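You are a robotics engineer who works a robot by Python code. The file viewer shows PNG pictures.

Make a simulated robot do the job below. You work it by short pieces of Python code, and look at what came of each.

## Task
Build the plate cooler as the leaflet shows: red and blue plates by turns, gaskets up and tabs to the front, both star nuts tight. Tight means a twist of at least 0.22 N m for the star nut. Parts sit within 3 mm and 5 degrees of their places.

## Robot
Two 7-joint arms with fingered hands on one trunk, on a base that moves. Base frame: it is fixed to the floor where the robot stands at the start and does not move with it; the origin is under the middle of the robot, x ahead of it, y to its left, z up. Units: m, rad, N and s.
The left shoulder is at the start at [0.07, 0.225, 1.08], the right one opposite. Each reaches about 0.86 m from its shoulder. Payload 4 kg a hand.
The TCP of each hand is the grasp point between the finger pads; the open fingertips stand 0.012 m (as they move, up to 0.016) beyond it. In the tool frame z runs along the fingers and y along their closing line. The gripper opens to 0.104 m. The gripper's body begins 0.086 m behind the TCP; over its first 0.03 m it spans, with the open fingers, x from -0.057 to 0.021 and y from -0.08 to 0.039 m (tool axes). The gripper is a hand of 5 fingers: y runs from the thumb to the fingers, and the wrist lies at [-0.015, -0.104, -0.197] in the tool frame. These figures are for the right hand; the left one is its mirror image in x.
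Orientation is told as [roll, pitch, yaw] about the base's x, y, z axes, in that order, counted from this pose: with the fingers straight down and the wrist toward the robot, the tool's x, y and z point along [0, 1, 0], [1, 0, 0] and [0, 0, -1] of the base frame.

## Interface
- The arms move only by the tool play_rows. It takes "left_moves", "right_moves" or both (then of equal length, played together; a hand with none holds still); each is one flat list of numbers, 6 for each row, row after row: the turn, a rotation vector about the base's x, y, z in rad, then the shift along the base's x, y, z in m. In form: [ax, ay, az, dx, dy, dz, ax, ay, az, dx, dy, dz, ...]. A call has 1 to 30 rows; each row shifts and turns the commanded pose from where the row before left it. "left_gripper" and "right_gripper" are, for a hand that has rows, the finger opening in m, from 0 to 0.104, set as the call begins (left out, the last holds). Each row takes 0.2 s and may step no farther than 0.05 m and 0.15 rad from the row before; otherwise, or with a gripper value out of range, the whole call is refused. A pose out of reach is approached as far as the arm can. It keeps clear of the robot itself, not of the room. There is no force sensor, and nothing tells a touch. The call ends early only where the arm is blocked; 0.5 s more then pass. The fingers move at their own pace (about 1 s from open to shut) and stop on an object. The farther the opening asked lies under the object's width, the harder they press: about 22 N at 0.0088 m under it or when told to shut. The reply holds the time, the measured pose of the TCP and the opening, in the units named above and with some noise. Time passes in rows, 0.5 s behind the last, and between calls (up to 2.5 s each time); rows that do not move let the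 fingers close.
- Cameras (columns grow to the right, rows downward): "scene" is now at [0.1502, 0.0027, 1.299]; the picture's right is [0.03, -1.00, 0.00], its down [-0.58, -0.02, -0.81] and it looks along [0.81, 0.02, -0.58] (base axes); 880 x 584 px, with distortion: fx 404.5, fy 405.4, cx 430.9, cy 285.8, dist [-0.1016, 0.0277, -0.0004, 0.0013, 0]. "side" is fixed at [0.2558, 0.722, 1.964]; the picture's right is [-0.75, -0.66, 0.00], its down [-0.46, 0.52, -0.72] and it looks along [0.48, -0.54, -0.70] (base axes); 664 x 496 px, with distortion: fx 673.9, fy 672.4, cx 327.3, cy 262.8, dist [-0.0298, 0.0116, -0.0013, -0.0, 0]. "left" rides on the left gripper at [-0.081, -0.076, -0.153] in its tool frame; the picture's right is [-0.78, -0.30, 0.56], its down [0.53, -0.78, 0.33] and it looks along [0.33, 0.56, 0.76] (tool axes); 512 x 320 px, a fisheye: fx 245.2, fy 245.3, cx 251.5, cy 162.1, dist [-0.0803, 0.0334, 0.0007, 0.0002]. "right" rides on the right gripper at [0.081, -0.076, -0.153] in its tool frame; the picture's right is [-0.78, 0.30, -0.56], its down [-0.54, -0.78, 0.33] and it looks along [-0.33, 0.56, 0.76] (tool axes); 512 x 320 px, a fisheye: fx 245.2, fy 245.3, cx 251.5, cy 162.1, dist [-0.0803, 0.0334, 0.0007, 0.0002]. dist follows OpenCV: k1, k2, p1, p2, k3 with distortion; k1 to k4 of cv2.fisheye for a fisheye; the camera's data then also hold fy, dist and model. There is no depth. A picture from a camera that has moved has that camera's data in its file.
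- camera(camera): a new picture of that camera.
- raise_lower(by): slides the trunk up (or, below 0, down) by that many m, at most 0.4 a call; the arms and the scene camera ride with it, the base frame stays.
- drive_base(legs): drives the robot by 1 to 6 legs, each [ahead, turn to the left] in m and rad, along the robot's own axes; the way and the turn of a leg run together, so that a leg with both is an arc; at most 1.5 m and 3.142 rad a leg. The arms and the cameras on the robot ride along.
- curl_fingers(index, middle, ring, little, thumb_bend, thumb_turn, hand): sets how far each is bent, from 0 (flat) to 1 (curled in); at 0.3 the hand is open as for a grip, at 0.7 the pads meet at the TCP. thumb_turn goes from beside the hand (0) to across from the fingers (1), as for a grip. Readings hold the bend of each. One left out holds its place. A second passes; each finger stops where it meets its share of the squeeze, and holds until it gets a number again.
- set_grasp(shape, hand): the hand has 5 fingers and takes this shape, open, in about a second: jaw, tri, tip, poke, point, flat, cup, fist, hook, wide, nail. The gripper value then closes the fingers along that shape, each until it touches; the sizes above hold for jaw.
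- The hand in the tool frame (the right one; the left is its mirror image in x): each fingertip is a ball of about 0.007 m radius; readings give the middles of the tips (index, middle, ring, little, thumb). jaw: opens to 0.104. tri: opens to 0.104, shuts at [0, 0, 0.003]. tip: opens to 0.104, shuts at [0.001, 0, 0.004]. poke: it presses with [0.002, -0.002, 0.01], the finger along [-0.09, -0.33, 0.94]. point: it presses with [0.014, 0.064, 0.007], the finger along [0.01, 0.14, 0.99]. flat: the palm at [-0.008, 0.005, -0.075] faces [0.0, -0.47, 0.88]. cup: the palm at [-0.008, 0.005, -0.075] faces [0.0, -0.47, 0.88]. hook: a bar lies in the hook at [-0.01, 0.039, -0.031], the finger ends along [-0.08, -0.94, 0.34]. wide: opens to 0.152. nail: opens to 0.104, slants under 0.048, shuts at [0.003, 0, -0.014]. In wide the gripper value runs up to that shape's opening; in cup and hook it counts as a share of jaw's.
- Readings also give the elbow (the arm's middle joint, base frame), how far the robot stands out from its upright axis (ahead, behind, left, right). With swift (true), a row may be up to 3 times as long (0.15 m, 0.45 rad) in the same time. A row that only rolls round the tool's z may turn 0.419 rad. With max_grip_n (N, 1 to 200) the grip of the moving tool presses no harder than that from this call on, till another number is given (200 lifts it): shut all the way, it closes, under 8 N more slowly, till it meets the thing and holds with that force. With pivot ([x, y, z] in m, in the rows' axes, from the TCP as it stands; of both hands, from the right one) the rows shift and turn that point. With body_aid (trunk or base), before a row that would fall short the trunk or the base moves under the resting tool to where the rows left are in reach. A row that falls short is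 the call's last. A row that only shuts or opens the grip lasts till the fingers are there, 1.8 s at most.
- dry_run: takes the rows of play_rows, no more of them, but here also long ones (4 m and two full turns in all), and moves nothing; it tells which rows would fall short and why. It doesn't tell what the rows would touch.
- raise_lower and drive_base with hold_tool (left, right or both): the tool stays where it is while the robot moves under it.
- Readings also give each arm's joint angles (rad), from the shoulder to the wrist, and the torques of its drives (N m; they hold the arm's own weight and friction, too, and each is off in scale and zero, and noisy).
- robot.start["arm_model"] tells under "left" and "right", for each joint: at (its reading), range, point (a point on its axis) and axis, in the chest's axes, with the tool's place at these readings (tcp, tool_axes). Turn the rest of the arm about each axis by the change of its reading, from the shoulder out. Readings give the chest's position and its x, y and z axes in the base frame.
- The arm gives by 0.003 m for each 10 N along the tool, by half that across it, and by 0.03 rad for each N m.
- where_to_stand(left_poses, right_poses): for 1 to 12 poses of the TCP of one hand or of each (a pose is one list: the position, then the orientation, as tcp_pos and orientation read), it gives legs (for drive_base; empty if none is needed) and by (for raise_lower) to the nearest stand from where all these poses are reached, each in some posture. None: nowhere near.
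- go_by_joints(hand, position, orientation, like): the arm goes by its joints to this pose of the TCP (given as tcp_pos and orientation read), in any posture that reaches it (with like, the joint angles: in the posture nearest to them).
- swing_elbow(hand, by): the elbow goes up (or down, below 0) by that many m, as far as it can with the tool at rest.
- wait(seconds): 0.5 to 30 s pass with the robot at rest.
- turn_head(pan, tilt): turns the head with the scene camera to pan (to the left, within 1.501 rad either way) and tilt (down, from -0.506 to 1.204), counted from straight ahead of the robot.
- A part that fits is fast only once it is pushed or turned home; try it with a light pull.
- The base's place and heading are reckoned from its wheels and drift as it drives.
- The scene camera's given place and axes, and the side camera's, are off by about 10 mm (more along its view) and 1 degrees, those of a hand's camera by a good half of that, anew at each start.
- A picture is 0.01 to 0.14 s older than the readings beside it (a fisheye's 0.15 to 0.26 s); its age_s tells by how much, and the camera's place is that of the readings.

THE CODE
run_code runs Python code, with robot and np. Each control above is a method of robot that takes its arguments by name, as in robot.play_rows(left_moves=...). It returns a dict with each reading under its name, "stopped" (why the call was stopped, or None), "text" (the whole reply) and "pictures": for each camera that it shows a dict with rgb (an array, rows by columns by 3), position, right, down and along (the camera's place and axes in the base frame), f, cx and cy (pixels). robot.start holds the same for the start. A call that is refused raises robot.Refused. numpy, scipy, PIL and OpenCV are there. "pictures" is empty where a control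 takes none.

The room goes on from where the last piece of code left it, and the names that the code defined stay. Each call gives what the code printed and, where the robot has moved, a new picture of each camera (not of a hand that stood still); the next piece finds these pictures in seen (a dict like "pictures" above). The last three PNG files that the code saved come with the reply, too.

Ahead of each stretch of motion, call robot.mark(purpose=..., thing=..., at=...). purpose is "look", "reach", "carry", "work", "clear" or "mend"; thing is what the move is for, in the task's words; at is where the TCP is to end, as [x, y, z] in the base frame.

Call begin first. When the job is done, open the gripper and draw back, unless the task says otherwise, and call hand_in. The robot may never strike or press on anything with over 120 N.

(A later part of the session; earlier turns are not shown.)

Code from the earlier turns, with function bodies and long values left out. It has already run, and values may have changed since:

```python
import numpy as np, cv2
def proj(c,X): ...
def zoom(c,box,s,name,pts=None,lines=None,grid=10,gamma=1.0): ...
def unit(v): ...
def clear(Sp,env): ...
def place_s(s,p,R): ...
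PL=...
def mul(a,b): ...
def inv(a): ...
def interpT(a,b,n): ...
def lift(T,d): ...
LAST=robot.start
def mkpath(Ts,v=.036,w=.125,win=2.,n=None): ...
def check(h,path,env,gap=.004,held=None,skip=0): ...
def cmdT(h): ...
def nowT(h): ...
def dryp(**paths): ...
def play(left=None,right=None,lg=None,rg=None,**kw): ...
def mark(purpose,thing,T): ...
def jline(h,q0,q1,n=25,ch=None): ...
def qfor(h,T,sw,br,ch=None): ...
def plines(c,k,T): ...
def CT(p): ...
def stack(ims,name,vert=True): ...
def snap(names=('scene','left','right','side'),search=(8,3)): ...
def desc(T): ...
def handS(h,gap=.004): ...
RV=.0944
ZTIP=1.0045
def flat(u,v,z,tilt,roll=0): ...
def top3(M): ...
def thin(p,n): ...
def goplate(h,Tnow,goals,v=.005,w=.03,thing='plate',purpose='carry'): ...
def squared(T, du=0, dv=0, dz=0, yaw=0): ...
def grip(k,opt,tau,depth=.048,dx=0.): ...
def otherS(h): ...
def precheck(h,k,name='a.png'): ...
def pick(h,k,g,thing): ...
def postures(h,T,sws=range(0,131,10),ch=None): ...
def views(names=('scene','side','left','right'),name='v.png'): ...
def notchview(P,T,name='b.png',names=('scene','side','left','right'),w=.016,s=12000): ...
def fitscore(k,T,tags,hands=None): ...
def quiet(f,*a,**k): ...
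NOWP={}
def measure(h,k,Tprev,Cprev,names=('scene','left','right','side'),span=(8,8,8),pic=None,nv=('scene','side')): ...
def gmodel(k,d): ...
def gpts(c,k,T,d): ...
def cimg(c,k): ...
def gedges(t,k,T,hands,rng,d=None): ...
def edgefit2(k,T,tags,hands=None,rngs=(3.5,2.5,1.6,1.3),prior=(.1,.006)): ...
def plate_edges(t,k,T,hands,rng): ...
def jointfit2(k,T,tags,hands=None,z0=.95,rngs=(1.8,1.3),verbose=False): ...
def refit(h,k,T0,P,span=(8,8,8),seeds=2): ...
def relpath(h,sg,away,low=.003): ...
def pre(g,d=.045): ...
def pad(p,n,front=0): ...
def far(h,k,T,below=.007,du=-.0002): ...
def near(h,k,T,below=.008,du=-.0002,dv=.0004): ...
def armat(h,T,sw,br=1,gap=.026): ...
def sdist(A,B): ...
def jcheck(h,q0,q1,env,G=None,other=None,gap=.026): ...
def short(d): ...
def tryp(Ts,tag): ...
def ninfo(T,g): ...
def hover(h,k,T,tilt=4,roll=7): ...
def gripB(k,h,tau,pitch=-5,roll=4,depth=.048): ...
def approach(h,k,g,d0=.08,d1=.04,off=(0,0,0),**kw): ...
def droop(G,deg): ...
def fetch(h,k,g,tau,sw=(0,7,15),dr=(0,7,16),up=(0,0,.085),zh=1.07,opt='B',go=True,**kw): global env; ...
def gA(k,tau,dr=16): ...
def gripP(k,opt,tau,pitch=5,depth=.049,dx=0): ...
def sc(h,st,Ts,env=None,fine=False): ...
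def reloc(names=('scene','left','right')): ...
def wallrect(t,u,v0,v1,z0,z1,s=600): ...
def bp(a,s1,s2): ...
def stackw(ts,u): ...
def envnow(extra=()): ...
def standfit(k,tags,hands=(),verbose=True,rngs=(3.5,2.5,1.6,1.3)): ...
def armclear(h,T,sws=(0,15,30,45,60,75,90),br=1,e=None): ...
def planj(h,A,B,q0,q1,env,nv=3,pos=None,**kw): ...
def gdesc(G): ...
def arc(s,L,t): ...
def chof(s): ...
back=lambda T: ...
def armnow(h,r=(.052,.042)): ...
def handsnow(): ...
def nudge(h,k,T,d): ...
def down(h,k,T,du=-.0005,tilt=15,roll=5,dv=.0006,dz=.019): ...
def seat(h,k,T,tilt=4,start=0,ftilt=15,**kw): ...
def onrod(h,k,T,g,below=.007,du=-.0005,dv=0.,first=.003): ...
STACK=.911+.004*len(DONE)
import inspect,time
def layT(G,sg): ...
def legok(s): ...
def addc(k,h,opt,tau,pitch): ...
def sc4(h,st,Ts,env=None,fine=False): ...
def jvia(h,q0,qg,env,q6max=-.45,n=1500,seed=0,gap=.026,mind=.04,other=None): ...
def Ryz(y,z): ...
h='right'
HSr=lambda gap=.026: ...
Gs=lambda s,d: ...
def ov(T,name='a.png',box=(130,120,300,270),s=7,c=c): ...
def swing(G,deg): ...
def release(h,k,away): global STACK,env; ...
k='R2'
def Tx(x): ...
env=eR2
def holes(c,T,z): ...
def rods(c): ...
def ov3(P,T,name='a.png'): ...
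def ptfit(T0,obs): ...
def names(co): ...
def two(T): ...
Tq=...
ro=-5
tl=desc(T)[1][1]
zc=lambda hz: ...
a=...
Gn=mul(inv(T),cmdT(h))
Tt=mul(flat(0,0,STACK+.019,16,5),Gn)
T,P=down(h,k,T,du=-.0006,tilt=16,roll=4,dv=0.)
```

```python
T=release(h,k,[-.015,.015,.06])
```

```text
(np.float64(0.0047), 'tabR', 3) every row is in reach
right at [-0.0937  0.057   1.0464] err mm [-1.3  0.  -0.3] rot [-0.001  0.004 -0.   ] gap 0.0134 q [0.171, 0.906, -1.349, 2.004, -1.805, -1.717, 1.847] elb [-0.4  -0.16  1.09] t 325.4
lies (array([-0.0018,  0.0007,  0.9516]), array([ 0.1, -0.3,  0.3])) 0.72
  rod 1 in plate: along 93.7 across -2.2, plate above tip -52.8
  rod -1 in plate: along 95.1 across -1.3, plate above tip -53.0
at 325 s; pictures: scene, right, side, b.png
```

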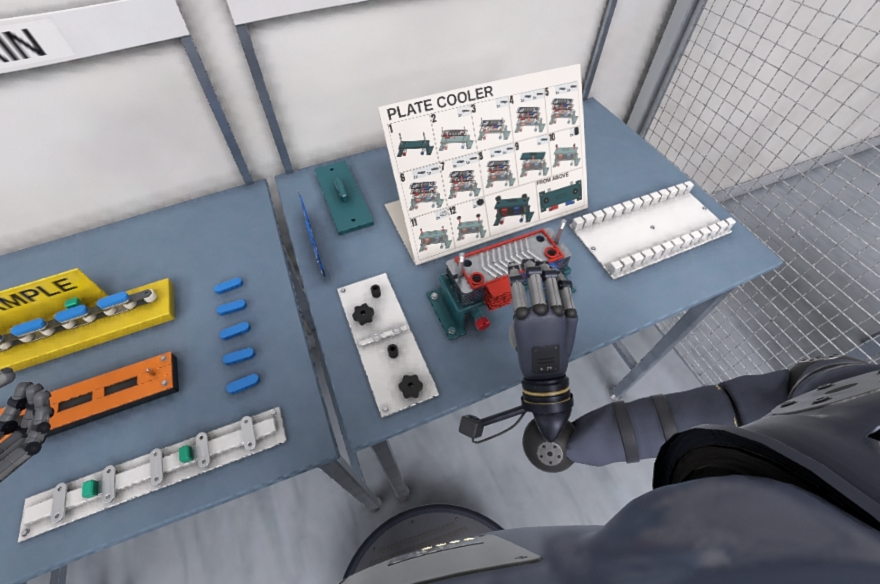

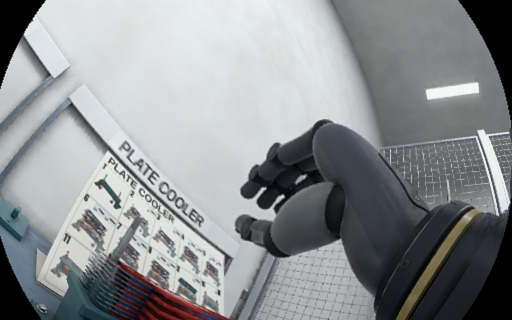

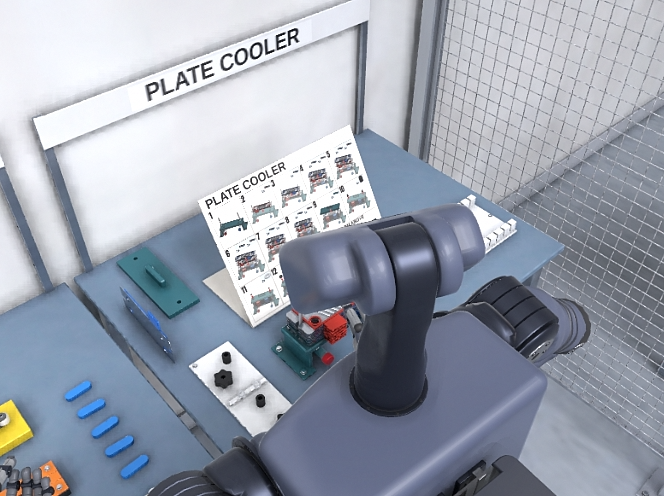

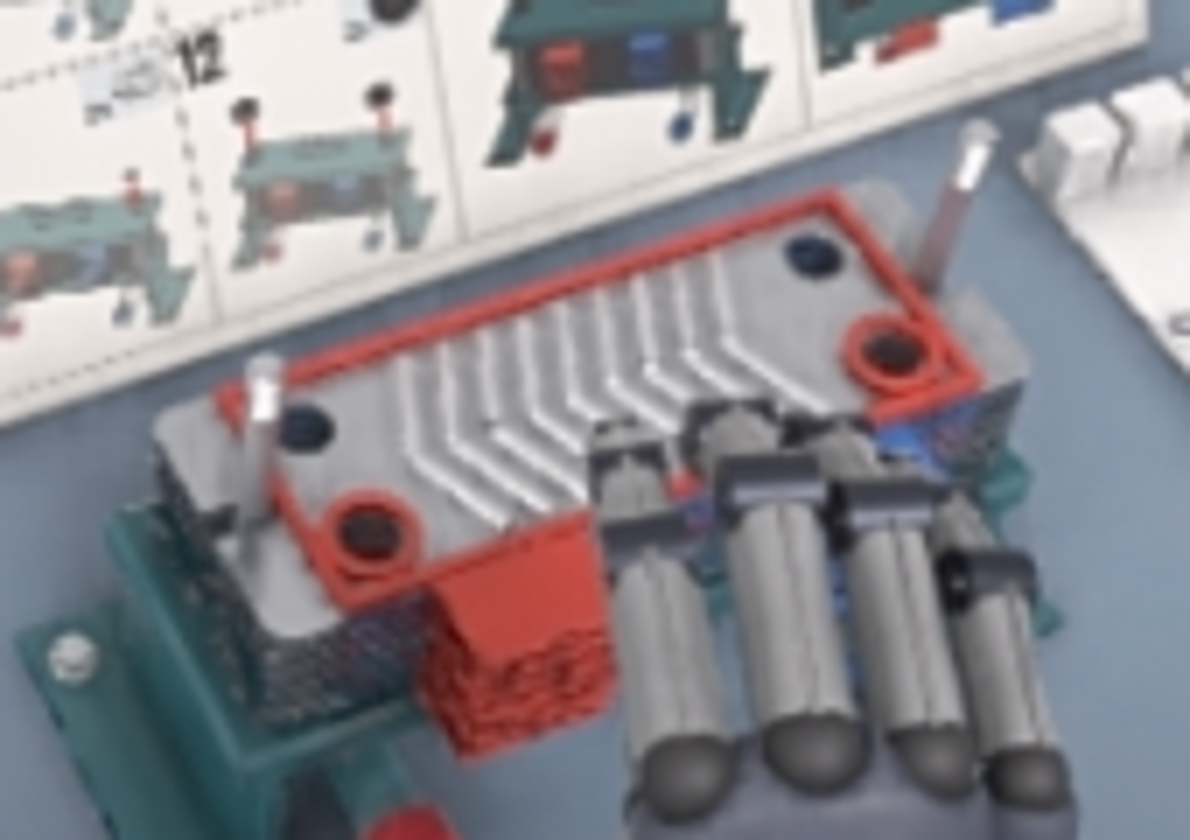

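```python
k='B2';Pq=quiet(snap,('scene','side','left'));Tn=standfit(k,list(Pq.values()))
ims=[]
for t in Pq.values():
    c=CT(t);u=proj(c,PL[k][0]+[0,0,.01])[0].astype(int);w=50
    ims.append(zoom(c,(u[0]-w,u[1]-w,u[0]+w,u[1]+w),5,None,lines=[plines(c,k,Tn)],gamma=.7))
stack(ims,'a.png',False)
```

```text
B2 [0.254  0.3066 0.882 ] -91.1 tab [0.209  0.306  0.9435] [('D121', 124, np.float64(0.16)), ('L121', 127, np.float64(0.13))]
at 325 s; pictures: a.png
```

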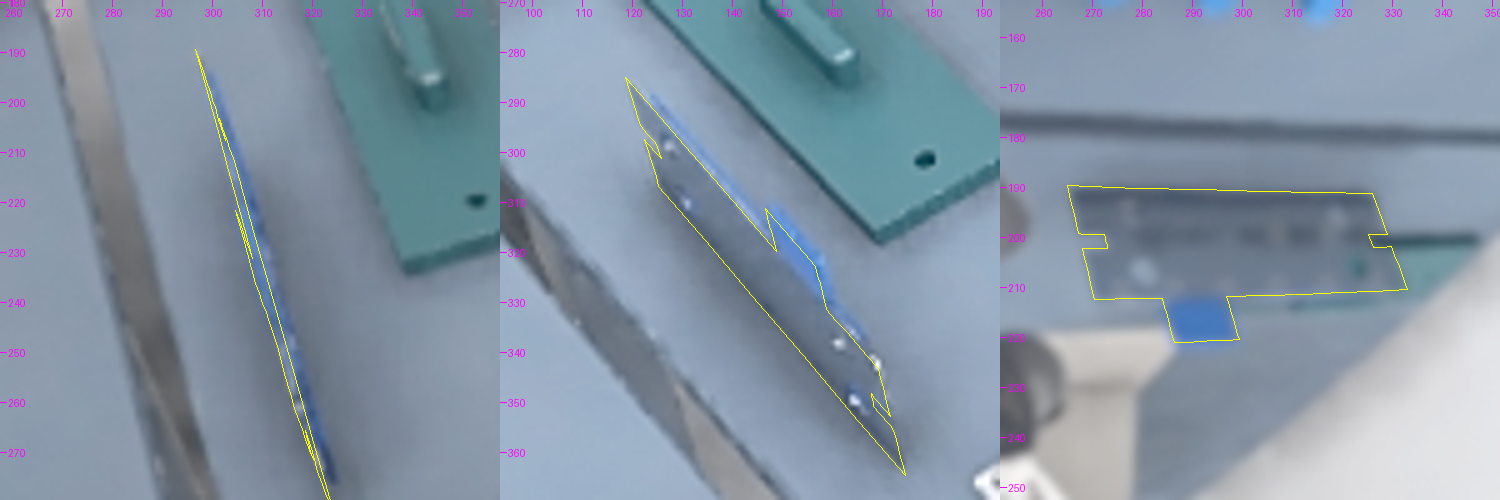

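```python
PL[k]=(np.array([.2545,.3065,.882]),Tn[1]);env=envnow();tau=-44;g=mul(PL[k],gripB(k,h,tau,-4,0));postures(h,g,range(10,91,20))
t0=time.time();A=cmdT(h);B=pre(g,.09);qa=np.array(LAST['right_joint angles']);qb,_=qfor(h,B,50,1)
pj,_=jline(h,qa,qb,5);print([x[0].round(3) for x in pj],jcheck(h,qa,qb,env))
Ts=planj(h,A,B,qa,qb,env,2,[(-.03,.14,1.07),(.06,.23,1.06)],gap=.026,other=otherS('left'),chd=.04,sig=(.03,.2));pa=mkpath(Ts+[pre(g,.045)],v=[.04]*(len(Ts)-1)+[.022])
print(len(pa),[t[0].round(3) for t in Ts],check(h,pa,env,.026)[0],dryp(right=thin(pa,27)+[g,lift(g,[0,0,.1])]),time.time()-t0)
```

```text
10 [ 0.6  -0.14 -0.33  1.17 -2.64  0.95  1.55] | [ 0.51 -0.95 -1.59] [0.23 0.26] [-0.22  0.13  1.05]
30 [ 0.68  0.03 -0.62  1.17 -2.48  0.84  1.76] | [ 0.66 -0.84 -1.38] [0.38 0.43] [-0.2   0.08  1.06]
50 [ 0.82  0.16 -0.93  1.17 -2.35  0.7   1.98] | [ 0.8  -0.7  -1.17] [0.52 0.56] [-0.18  0.04  1.09]
70 [ 0.98  0.25 -1.26  1.17 -2.24  0.55  2.2 ] | [ 0.9  -0.55 -0.94] [0.62 0.65] [-0.15  0.01  1.13]
90 [ 1.17  0.27 -1.61  1.17 -2.18  0.39  2.46] | [ 0.96 -0.39 -0.69] [0.55 0.67] [-0.13  0.    1.18]
[array([-0.093,  0.058,  1.046]), array([0.002, 0.032, 0.966]), array([0.063, 0.067, 0.913]), array([0.112, 0.171, 0.915]), array([0.145, 0.315, 0.997])] {'hand': (np.float64(-0.036), 'stack', 9), 'plate': (9, None, 0), 'arm': (np.float64(0.065), 'rodL'), 'other': 9, 'dev': np.float64(0.158), 'z': (np.float64(0.906), np.float64(1.046)), 'rot': 2.69, 'dq': np.float64(2.76)}
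plan rows 16 hand 0.050 plate None other 0.314 joint 0.30
21 [array([-0.092,  0.057,  1.047]), array([-0.022,  0.173,  1.036]), array([0.074, 0.22 , 1.008]), array([0.145, 0.315, 0.997])] (np.float64(0.0204), 'B2t', 20) every row is in reach 16.003377199172974
at 325 s; pictures: scene, side
```

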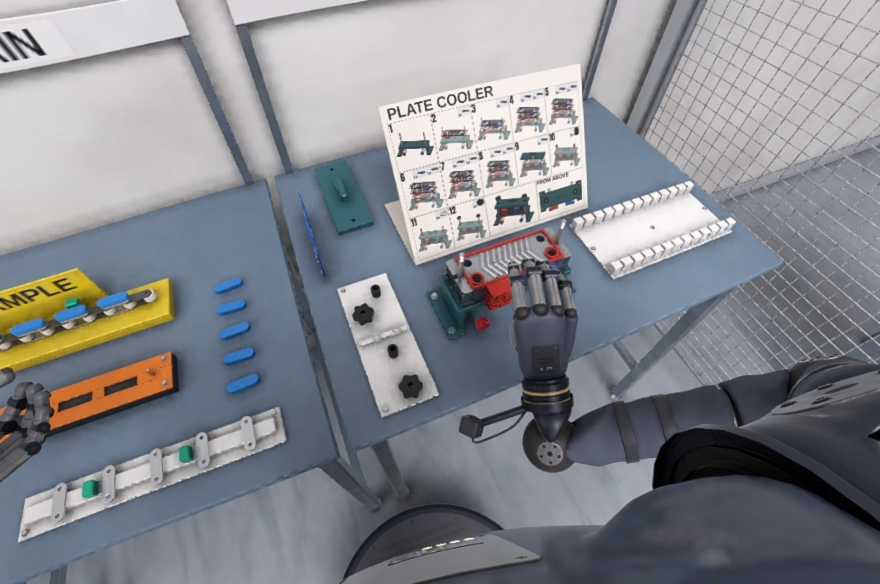

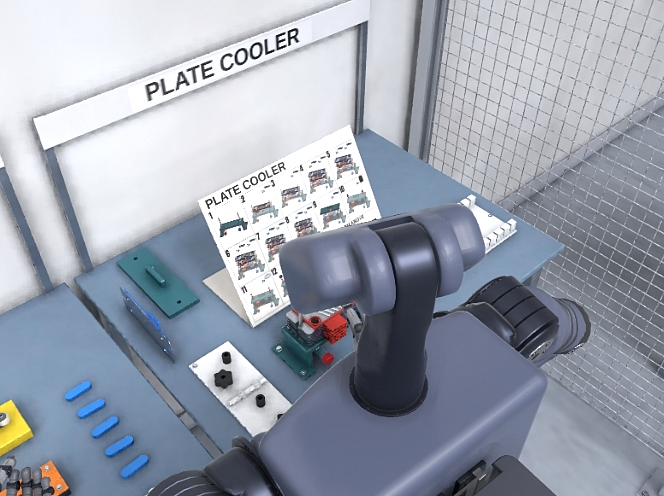

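```python
print([min(x[1] for x in armclear(h,T_,(45,60,90))) for T_ in pa[::3]])
Gs=lambda s,d:droop(grip(k,'B',np.radians(tau-s),.047),d);Gm=Gs(4,9);hv=mul(flat(0,0,1.07,4,-5),Gm)
print(dryp(right=thin(pa,12)+[g,lift(g,[0,0,.1]),lift(interpT(g,hv,2)[1],[0,0,.12]),hv,mul(flat(0,0,STACK+.019,15,-6),Gm)]))
mark('reach','blue plate',g);play(right=pa,rg=.026);P=precheck(h,k);PB2=P
```

```text
[0.111, 0.126, 0.154, 0.156, 0.132, 0.103, 0.079]
right hand would fall short: row 14, 15, 16 (row 14: joint 7 at its end (1 is at the shoulder); short by 0.118 m and 0.559 rad; another posture of the arm reaches the last pose; with body_aid the robot looks for a place from which the rows are in reach)
right at [0.1738 0.3105 0.9656] err mm [-2.6 -0.3  1.3] rot [-0.001  0.005 -0.001] gap 0.0263 q [1.243, 0.351, -1.655, 1.4, 0.78, -0.49, -0.412] elb [-0.13 -0.03  1.2 ] t 329.9
R122 0 [0. 0. 0. 0. 0. 0.]
S122 30 [ 0.0007  0.0008 -0.      0.0002 -0.0001  0.0005]
at 330 s; pictures: scene, right, side, a.png
```

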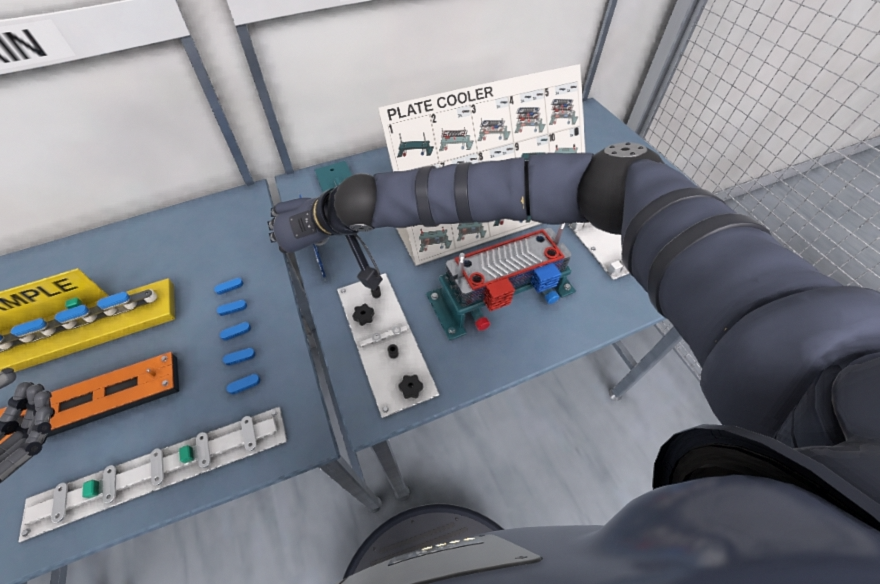

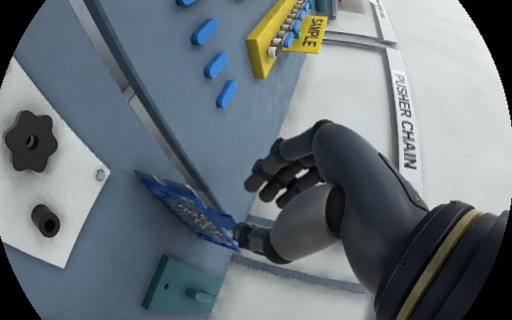

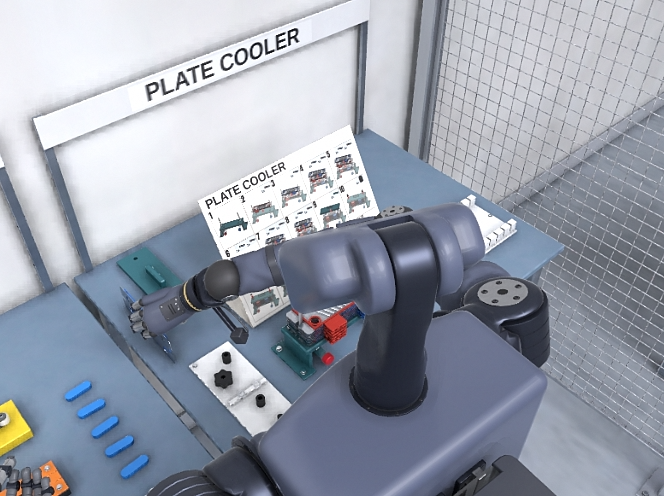

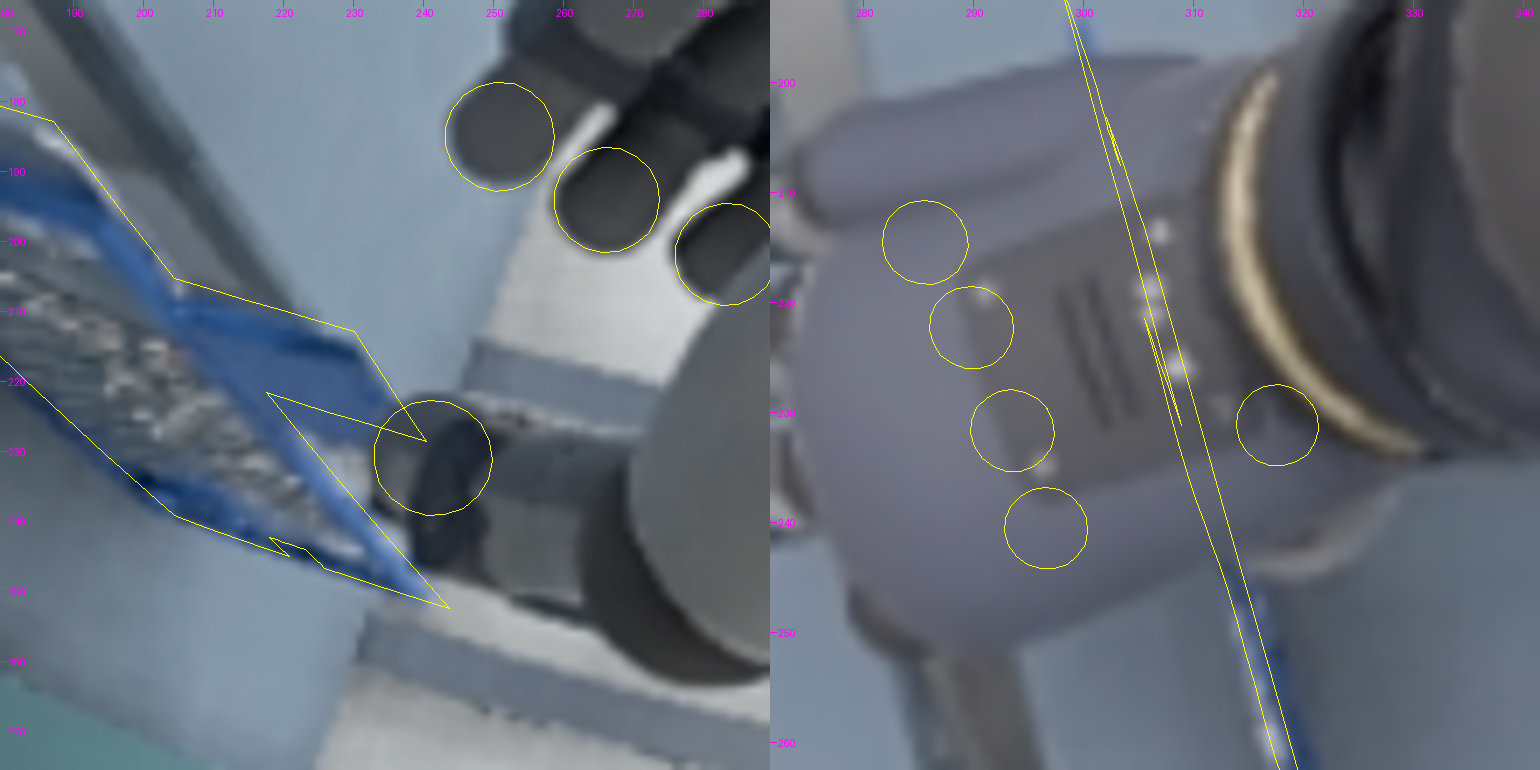

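```python
t0=time.time();eB2=envnow([k]);g=lift(g,[0,-.0007,0]);A=lift(g,[-.005,0,.085]);qa,_=qfor(h,A,80,1);qb,_=qfor(h,hv,45,1);print(qa.round(2),qb.round(2))
pj,_=jline(h,qa,qb,5);print([x[0].round(3) for x in pj])
cands=[]
for seed,pos in enumerate(([(.165,.25,1.07),(.10,.15,1.12),(.02,.05,1.11)],[(.15,.25,1.06),(.07,.16,1.10),(.0,.05,1.10)])):
    Ts2=planj(h,A,hv,qa,qb,eB2,3,pos,held=Gs(7,4),other=otherS('left'),cp=.045,seed=seed,sig=(.02,.15));pc=mkpath([g]+Ts2,v=[.017]+[.036]*(len(Ts2)-1));n=len(pc)
    c=[check(h,pc,eB2,.004,Gs(s,0),skip=7) for s in(0,15)]+[check(h,pc,eB2,.004,Gs(s,16),skip=n//3) for s in(0,15)]
    d=dryp(right=[cmdT(h)]+thin(pc,26)+[mul(flat(0,0,z,t,-6),Gm) for z,t in((1.0,4),(STACK+.019,15))]);print(n,[t[0].round(3) for t in Ts2],c[0][0],[x[1] for x in c],short(d));cands.append((Ts2,pc))
print(time.time()-t0)
```

```text
[ 1.19  0.33 -1.39  1.35  0.96 -0.64 -0.74] [-0.37  0.85  0.48  1.99  1.69 -1.19  2.21]
[array([0.202, 0.306, 1.017]), array([0.12 , 0.278, 0.989]), array([0.07 , 0.186, 1.007]), array([0.018, 0.057, 1.036]), array([-0.049, -0.047,  1.078])]
plan rows 33 hand 0.058 plate 0.046 other 0.344 joint 0.52
42 [array([0.203, 0.306, 1.017]), array([0.16 , 0.249, 1.089]), array([0.115, 0.166, 1.093]), array([0.01 , 0.041, 1.098]), array([-0.049, -0.047,  1.078])] (np.float64(0.058), 'rodR', 38) [(np.float64(0.0405), 'pp', 12), (np.float64(0.0368), 'pp', 9), (np.float64(0.0338), 'rodL', 34), (np.float64(0.0405), 'rodL', 40)] every row is in reach
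plan rows 33 hand 0.039 plate 0.048 other 0.343 joint 0.46
42 [array([0.203, 0.306, 1.017]), array([0.147, 0.264, 1.058]), array([0.077, 0.15 , 1.084]), array([-0.023,  0.039,  1.08 ]), array([-0.049, -0.047,  1.078])] (np.float64(0.0377), 'rodL', 30) [(np.float64(0.036), 'pp', 12), (np.float64(0.0359), 'table', 11), (np.float64(0.031), 'rodL', 33), (np.float64(0.0364), 'rodL', 37)] every row is in reach
52.533961057662964
at 330 s; pictures: scene, side
```

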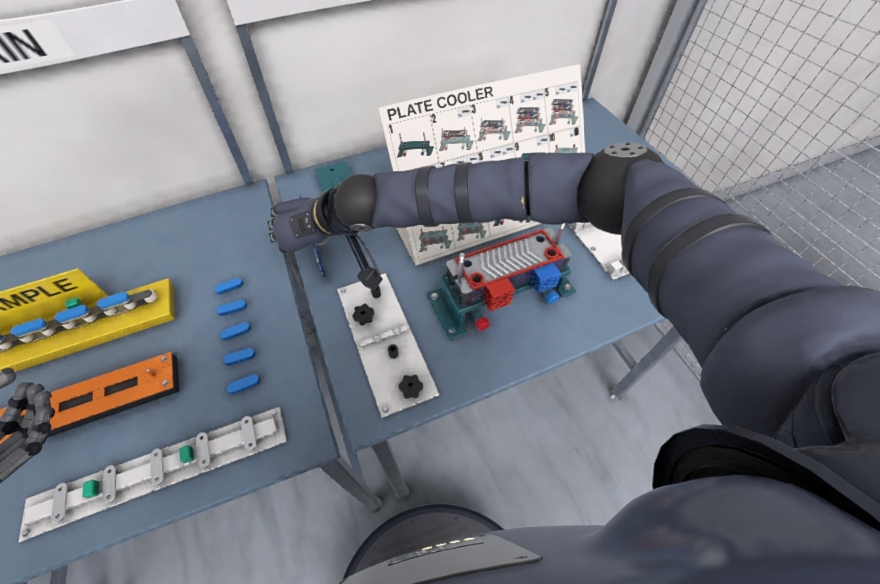

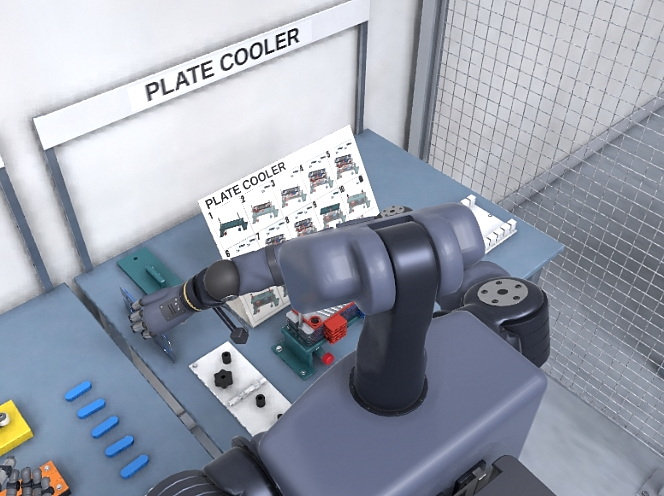

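```python
Ts2,pc=cands[0]
for T_ in pc[::4]:
    Tp=mul(T_,inv(Gs(0,0)));print(T_[0].round(2),'normal',Tp[1][:,2].round(2),'com dir',unit(Tp[0]-T_[0]).round(2),[x[1] for x in armclear(h,T_,(45,80),e=eB2)])
pick(h,k,g,'blue plate');P=precheck(h,k)
```

```text
[0.21 0.31 0.93] normal [-0.07 -1.    0.05] com dir [ 0.69 -0.08 -0.72] [0.049, 0.067]
[0.2  0.31 0.98] normal [-0.07 -1.    0.05] com dir [ 0.69 -0.08 -0.72] [0.073, 0.103]
[0.19 0.3  1.03] normal [-0.18 -0.98 -0.08] com dir [ 0.58 -0.03 -0.81] [0.099, 0.141]
[0.18 0.27 1.06] normal [-0.46 -0.84 -0.29] com dir [ 0.35  0.13 -0.93] [0.118, 0.163]
[0.16 0.24 1.09] normal [-0.74 -0.58 -0.35] com dir [ 0.16  0.36 -0.92] [0.139, 0.18]
[0.14 0.21 1.09] normal [-0.94 -0.25 -0.23] com dir [ 0.05  0.58 -0.82] [0.148, 0.176]
[0.11 0.17 1.09] normal [-1.    0.06  0.02] com dir [ 0.04  0.77 -0.64] [0.149, 0.176]
[0.07 0.11 1.1 ] normal [-0.9   0.24  0.36] com dir [ 0.09  0.91 -0.41] [0.154, 0.161]
[0.03 0.06 1.1 ] normal [-0.67  0.27  0.69] com dir [ 0.22  0.96 -0.17] [0.163, 0.163]
[-0.01  0.01  1.09] normal [-0.36  0.18  0.91] com dir [ 0.44  0.9  -0.01] [0.187, 0.187]
[-0.05 -0.04  1.08] normal [-0.06 -0.    1.  ] com dir [0.66 0.75 0.04] [0.222, 0.222]
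right at [0.2042 0.308  0.9305] err mm [-3.4  1.6 -1.5] rot [-0.001  0.005 -0.003] gap 0.0263 q [1.243, 0.265, -1.735, 1.173, 0.944, -0.342, -0.555] elb [-0.12  0.    1.2 ] t 331.2
right at [0.2058 0.308  0.9301] err mm [-1.7  1.6 -1.9] rot [-0.001  0.005 -0.003] gap 0.0019 q [1.243, 0.267, -1.735, 1.175, 0.944, -0.342, -0.555] elb [-0.12  0.    1.2 ] t 332.7
[[0.0064, 0.0052, 0.0041], [-0.0106, 0.006, 0.0042], [-0.0283, 0.0037, -0.0001], [-0.0435, 0.0059, -0.0118], [0.0, -0.0104, 0.0033]]
R123 3 [-0.0016 -0.0019  0.0051 -0.0006 -0.0008 -0.0005]
S123 31 [ 0.0008  0.0006 -0.0002  0.     -0.0002  0.0006]
at 333 s; pictures: scene, right, side, a.png
```

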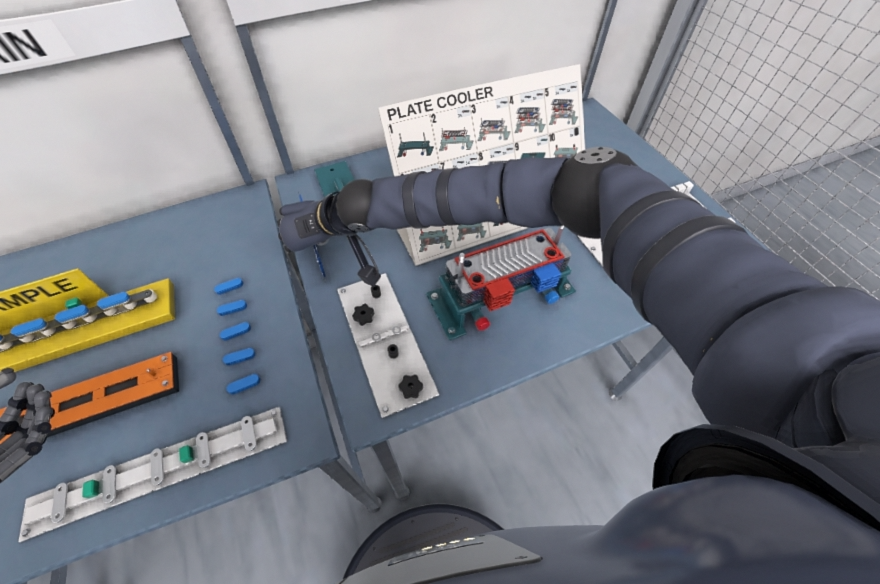

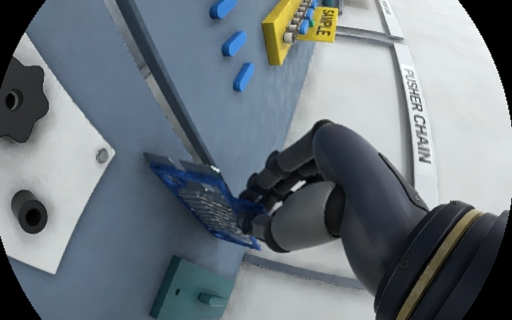

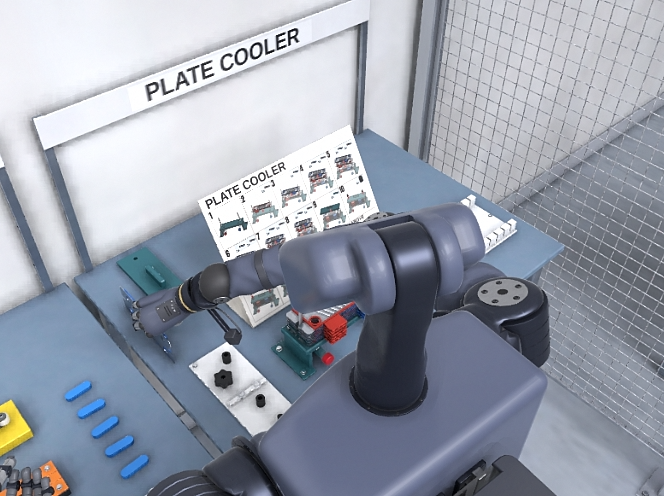

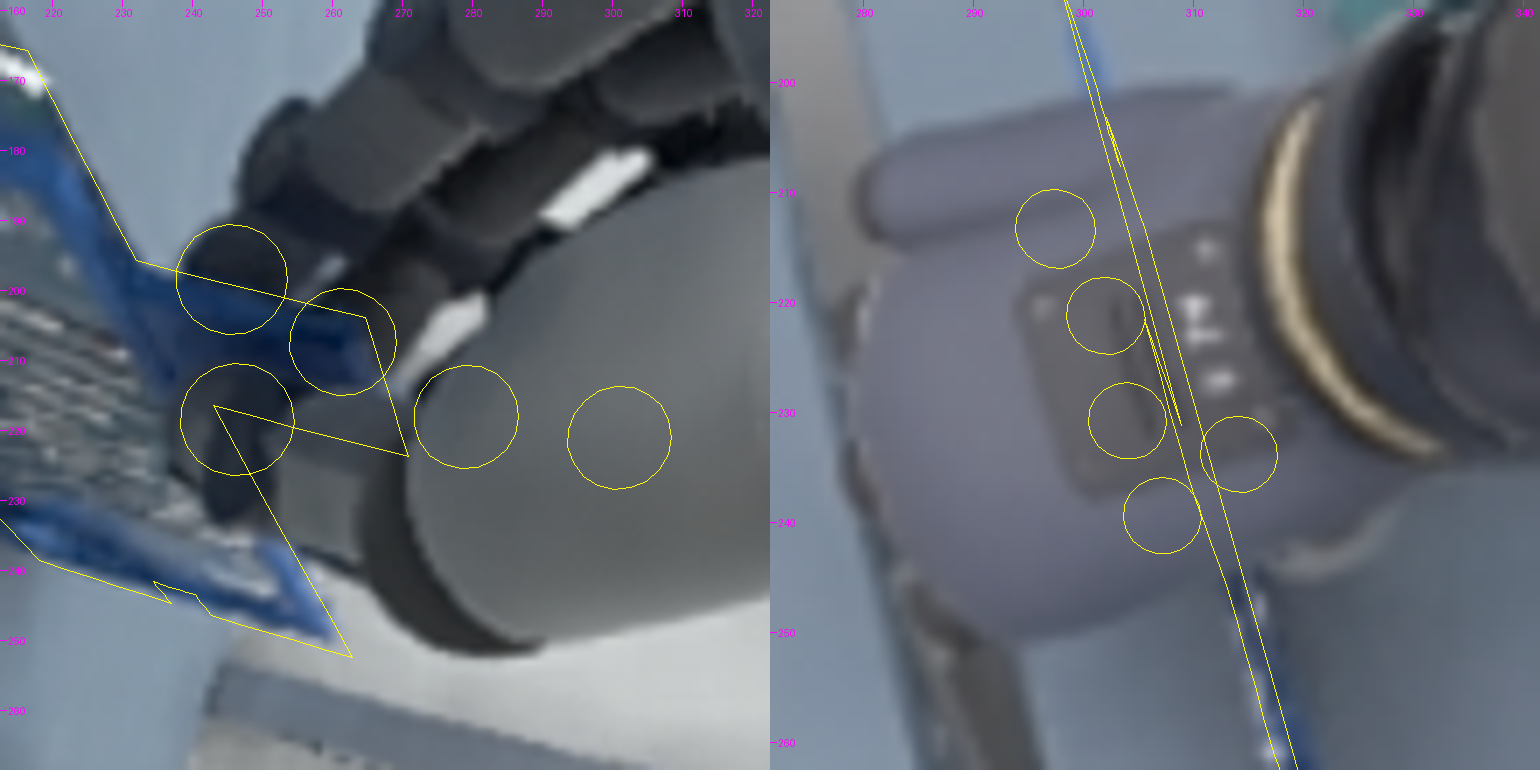

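```python
c0=CT(P['right']);Tnow=nowT(h)
def camat(T_,c0=c0,Tnow=Tnow):
    M=mul(T_,inv(Tnow));c=dict(c0);c['position']=M[0]+M[1]@c0['position']
    for q in('right','down','along'): c[q]=M[1]@c0[q]
    return c
for i,T_ in enumerate(pc):
    if i%2==0:
        c=camat(T_);print(i,c['position'].round(2),proj(c,[[-.004,.2535,.858],[-.004,.216,.858]]).round().tolist(),np.linalg.norm(c['position']-[-.004,.235,.858]).round(2))
```

```text
0 [0.03 0.24 0.99] [[-56.0, 24.0], [-124.0, 92.0]] 0.14
2 [0.03 0.24 1.01] [[-53.0, 35.0], [-111.0, 96.0]] 0.15
4 [0.03 0.24 1.04] [[-48.0, 51.0], [-93.0, 100.0]] 0.18
6 [0.03 0.24 1.07] [[-45.0, 70.0], [-80.0, 113.0]] 0.22
8 [0.02 0.24 1.1 ] [[-41.0, 136.0], [-61.0, 178.0]] 0.25
10 [0.01 0.23 1.13] [[-22.0, 201.0], [-30.0, 241.0]] 0.28
12 [0.01 0.23 1.16] [[7.0, 253.0], [10.0, 288.0]] 0.31
14 [0.01 0.22 1.19] [[44.0, 293.0], [53.0, 323.0]] 0.34
16 [0.02 0.2  1.22] [[84.0, 320.0], [98.0, 345.0]] 0.36
18 [0.02 0.19 1.23] [[122.0, 332.0], [139.0, 351.0]] 0.38
20 [0.02 0.16 1.25] [[158.0, 335.0], [177.0, 350.0]] 0.4
22 [0.03 0.14 1.26] [[190.0, 332.0], [211.0, 342.0]] 0.41
24 [0.03 0.11 1.26] [[218.0, 322.0], [239.0, 328.0]] 0.43
26 [0.03 0.06 1.26] [[241.0, 303.0], [261.0, 305.0]] 0.44
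28 [0.02 0.02 1.26] [[259.0, 280.0], [277.0, 279.0]] 0.46
30 [ 0.01 -0.03  1.25] [[271.0, 257.0], [287.0, 252.0]] 0.47
32 [-0.   -0.07  1.24] [[279.0, 234.0], [292.0, 227.0]] 0.49
34 [-0.02 -0.11  1.22] [[282.0, 214.0], [292.0, 205.0]] 0.51
36 [-0.04 -0.15  1.2 ] [[282.0, 199.0], [288.0, 190.0]] 0.52
38 [-0.07 -0.19  1.18] [[280.0, 187.0], [283.0, 177.0]] 0.53
40 [-0.09 -0.22  1.16] [[279.0, 178.0], [279.0, 169.0]] 0.55
at 333 s; pictures: none, as the robot has not moved
```

```python
env=eB2;d=dryp(right=thin(pc,27)+[mul(flat(0,0,z,t,-6),Gm) for z,t in((1.0,4),(STACK+.019,15))]);print(d);assert d.startswith('every')
mark('carry','blue plate',hv);play(right=pc);NOWP[h]=nowT(h)[0]-cmdT(h)[0]
T,P=measure(h,k,flat(0,0,1.07,4,-5),hv,span=(20,20,24),pic='a.png',nv=None);Gn=mul(inv(T),cmdT(h));print(gdesc(Gn))
```

```text
every row is in reach
right at [-0.0507 -0.0471  1.0787] err mm [-1.8 -0.4  1.2] rot [ 0.001 -0.001 -0.   ] gap 0.0 q [0.805, 1.723, -1.337, 2.0, 2.7, -0.482, 1.553] elb [-0.46 -0.24  1.33] t 341.9
scores [(0.64, 1.0646), (0.64, 1.0646), (0.24, 1.067)]
joint [('S124', '94:0.05', '283:0.15', '23:0.37'), ('L124', '66:0.12', '82:0.15', '16:0.14'), ('R124', '62:0.04', '200:0.12', '20:0.25')]
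plate (array([-0.0037,  0.0054,  1.0653]), array([-1.2, 10.9,  2.2])) moved in hand [-3.7  5.4 -4.7] [3.8 7.  1.9]
  rod 1 in plate: along 88.8 across -7.3, plate above tip 57.8
  rod -1 in plate: along 99.9 across 0.3, plate above tip 62.6
('pinch', array([-50.5,  48.5,   2.2]), 'tau -46.6 pitch 10.9 roll 8.1')
at 342 s; pictures: scene, right, side, a.png
```

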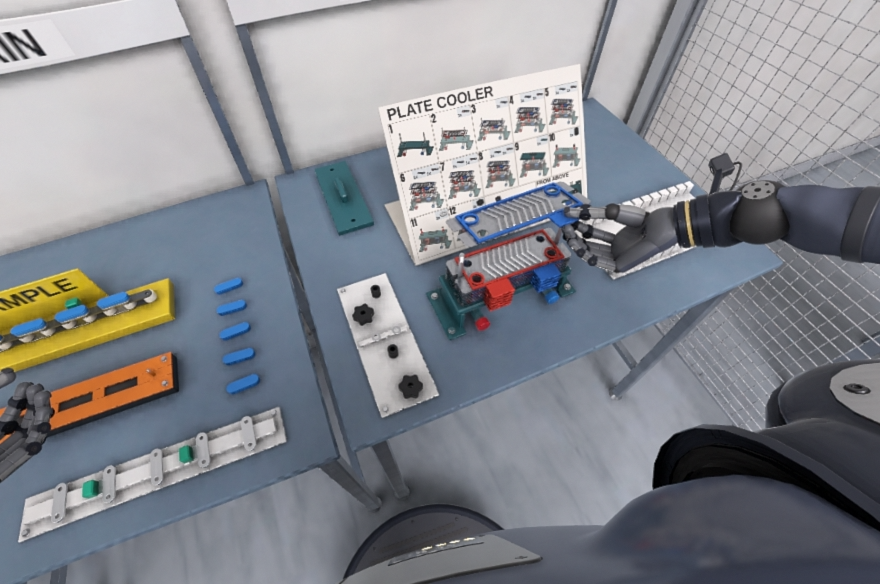

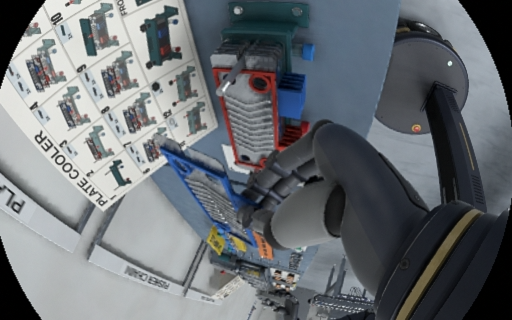

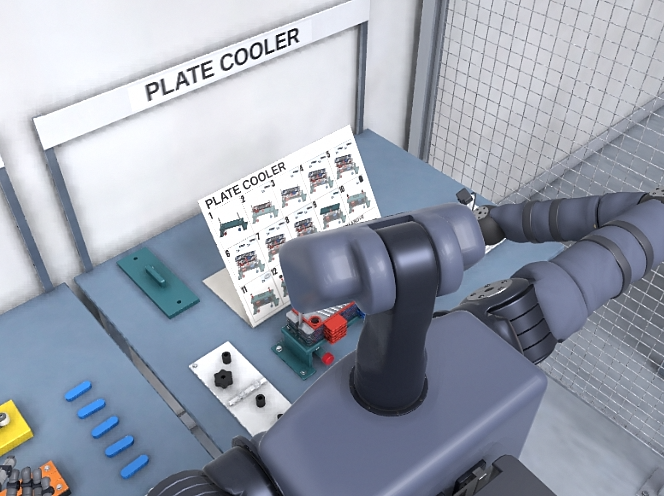

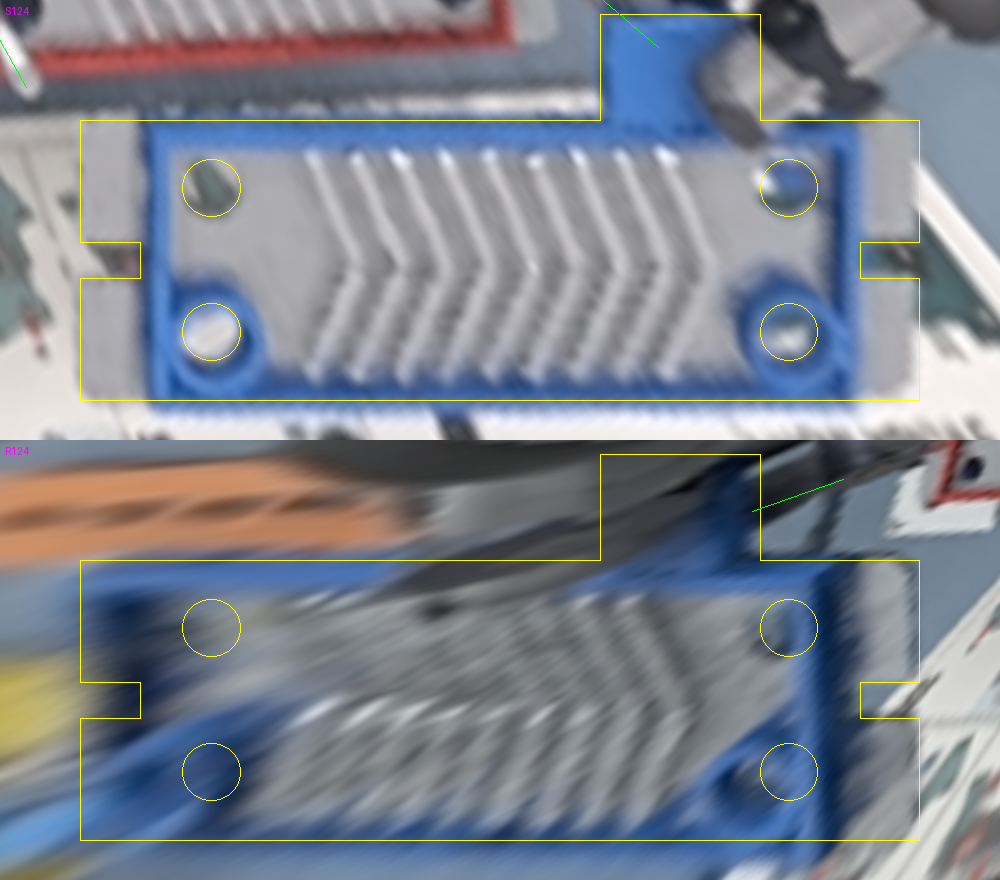

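```python
d=dryp(right=[cmdT(h)]+[mul(flat(0,0,z,t,r),Gn) for z,t,r in((1.02,5,-7),(.99,5,-7),(STACK+.019,15,-5))]);print(d);assert d.startswith('every')
T,P=hover(h,k,T,5);notchview(P,T,names=('scene','right'))
```

```text
every row is in reach
5 rows (np.float64(0.0369), 'tabB', 5) every row is in reach
right at [-0.0495 -0.0499  1.0338] err mm [-0.9 -0.   1.2] rot [-0.004  0.001 -0.   ] gap 0.0 q [0.963, 1.662, -1.627, 1.99, 2.876, -0.284, 1.183] elb [-0.45 -0.24  1.31] t 343.3
scores [(0.65, 1.0208), (0.65, 1.0208), (0.65, 1.0202)]
joint [('S125', '102:0.04', '309:0.20', '2:0.83'), ('L125', '66:0.12', '159:0.23', '2:0.18'), ('R125', '64:0.05', '190:0.19', '17:0.09')]
plate (array([0.0016, 0.0003, 1.0209]), array([-9.1,  2.9, -1.2])) moved in hand [1.1 0.5 0.8] [-2.2 -2.1 -0.6]
  rod 1 in plate: along 95.2 across 3.2, plate above tip 1.5
  rod -1 in plate: along 96.0 across 0.1, plate above tip 31.7
at 343 s; pictures: scene, right, side, b.png
```

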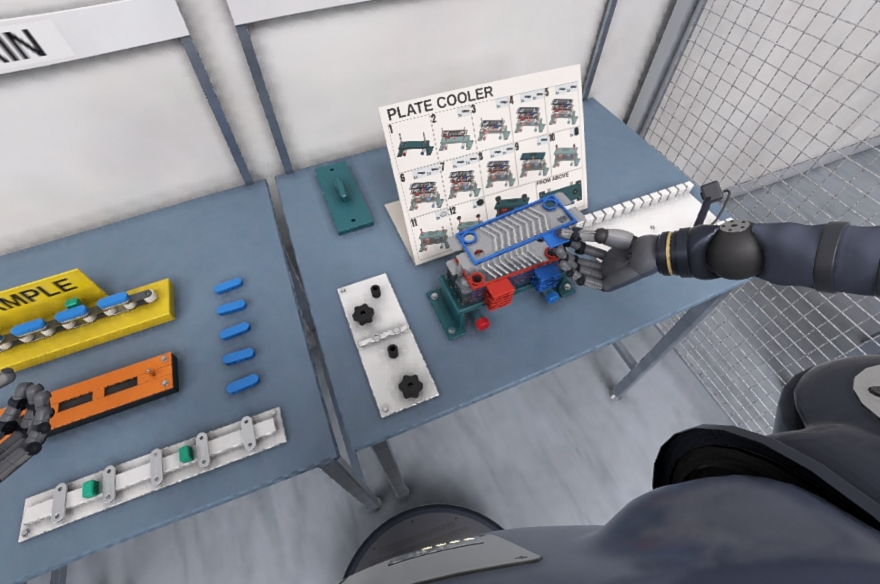

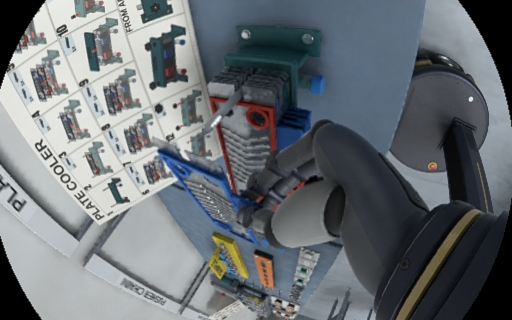

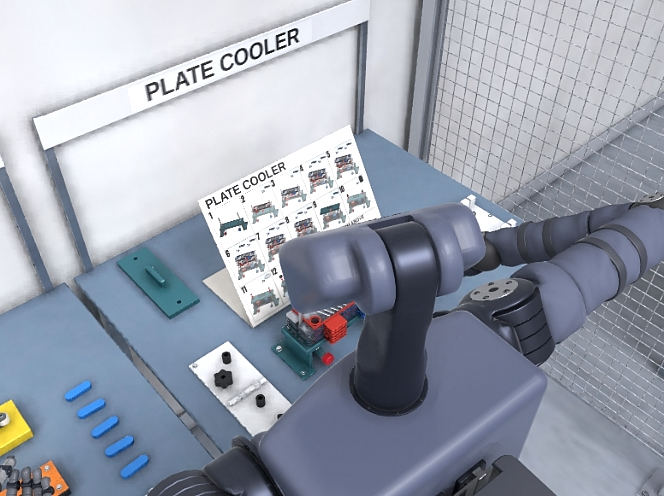

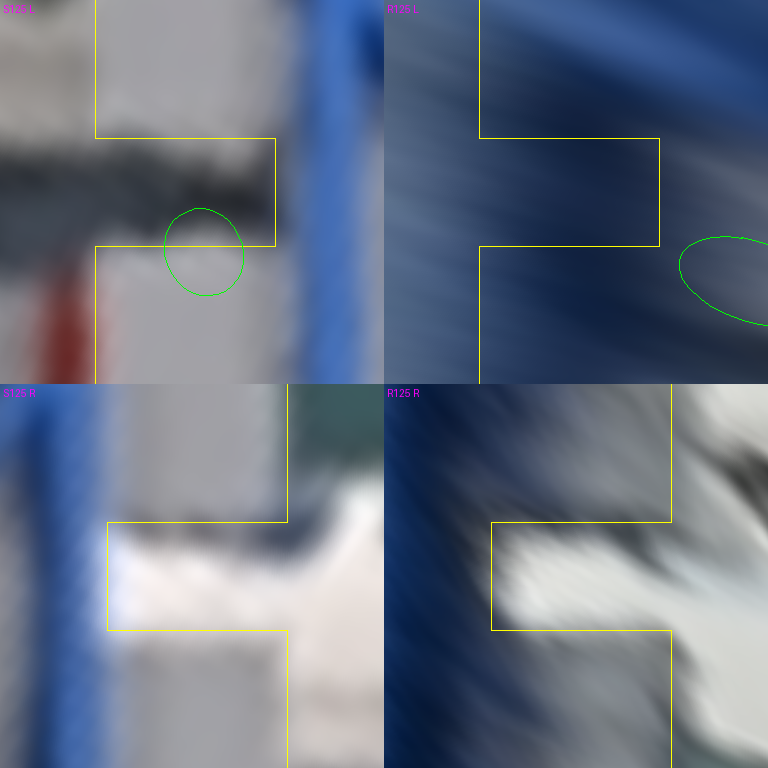

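```python
a=goplate(h,T,[squared(T,-.0003,-.0005,.001),squared(T,-.0003,-.0005,-.009)],v=[.004,.005],thing='blue plate')
T,P=measure(h,k,T,a,span=(6,6,6))
```

```text
4 rows (np.float64(0.0288), 'tabB', 4) every row is in reach
right at [-0.0514 -0.052   1.0247] err mm [-1.7 -0.5  1.1] rot [ 0.002 -0.    -0.002] gap 0.0 q [1.203, 1.651, -1.874, 1.958, 2.875, -0.316, 1.159] elb [-0.45 -0.24  1.3 ] t 344.6
scores [(0.73, 1.0135), (0.73, 1.0135), (0.73, 1.0135)]
joint [('S126', '102:0.04', '309:0.10', '2:0.35'), ('L126', '66:0.13', '170:0.50', '3:0.63'), ('R126', '64:0.04', '195:0.18', '16:0.19')]
plate (array([-0.0007, -0.0012,  1.0133]), array([-9.2,  2.3, -0.7])) moved in hand [ 0.4 -0.3  1.5] [-0.  -0.5 -0.5]
  rod 1 in plate: along 96.8 across 0.3, plate above tip -6.6
  rod -1 in plate: along 94.4 across -1.6, plate above tip 23.8
at 345 s; pictures: scene, right, side, b.png
```

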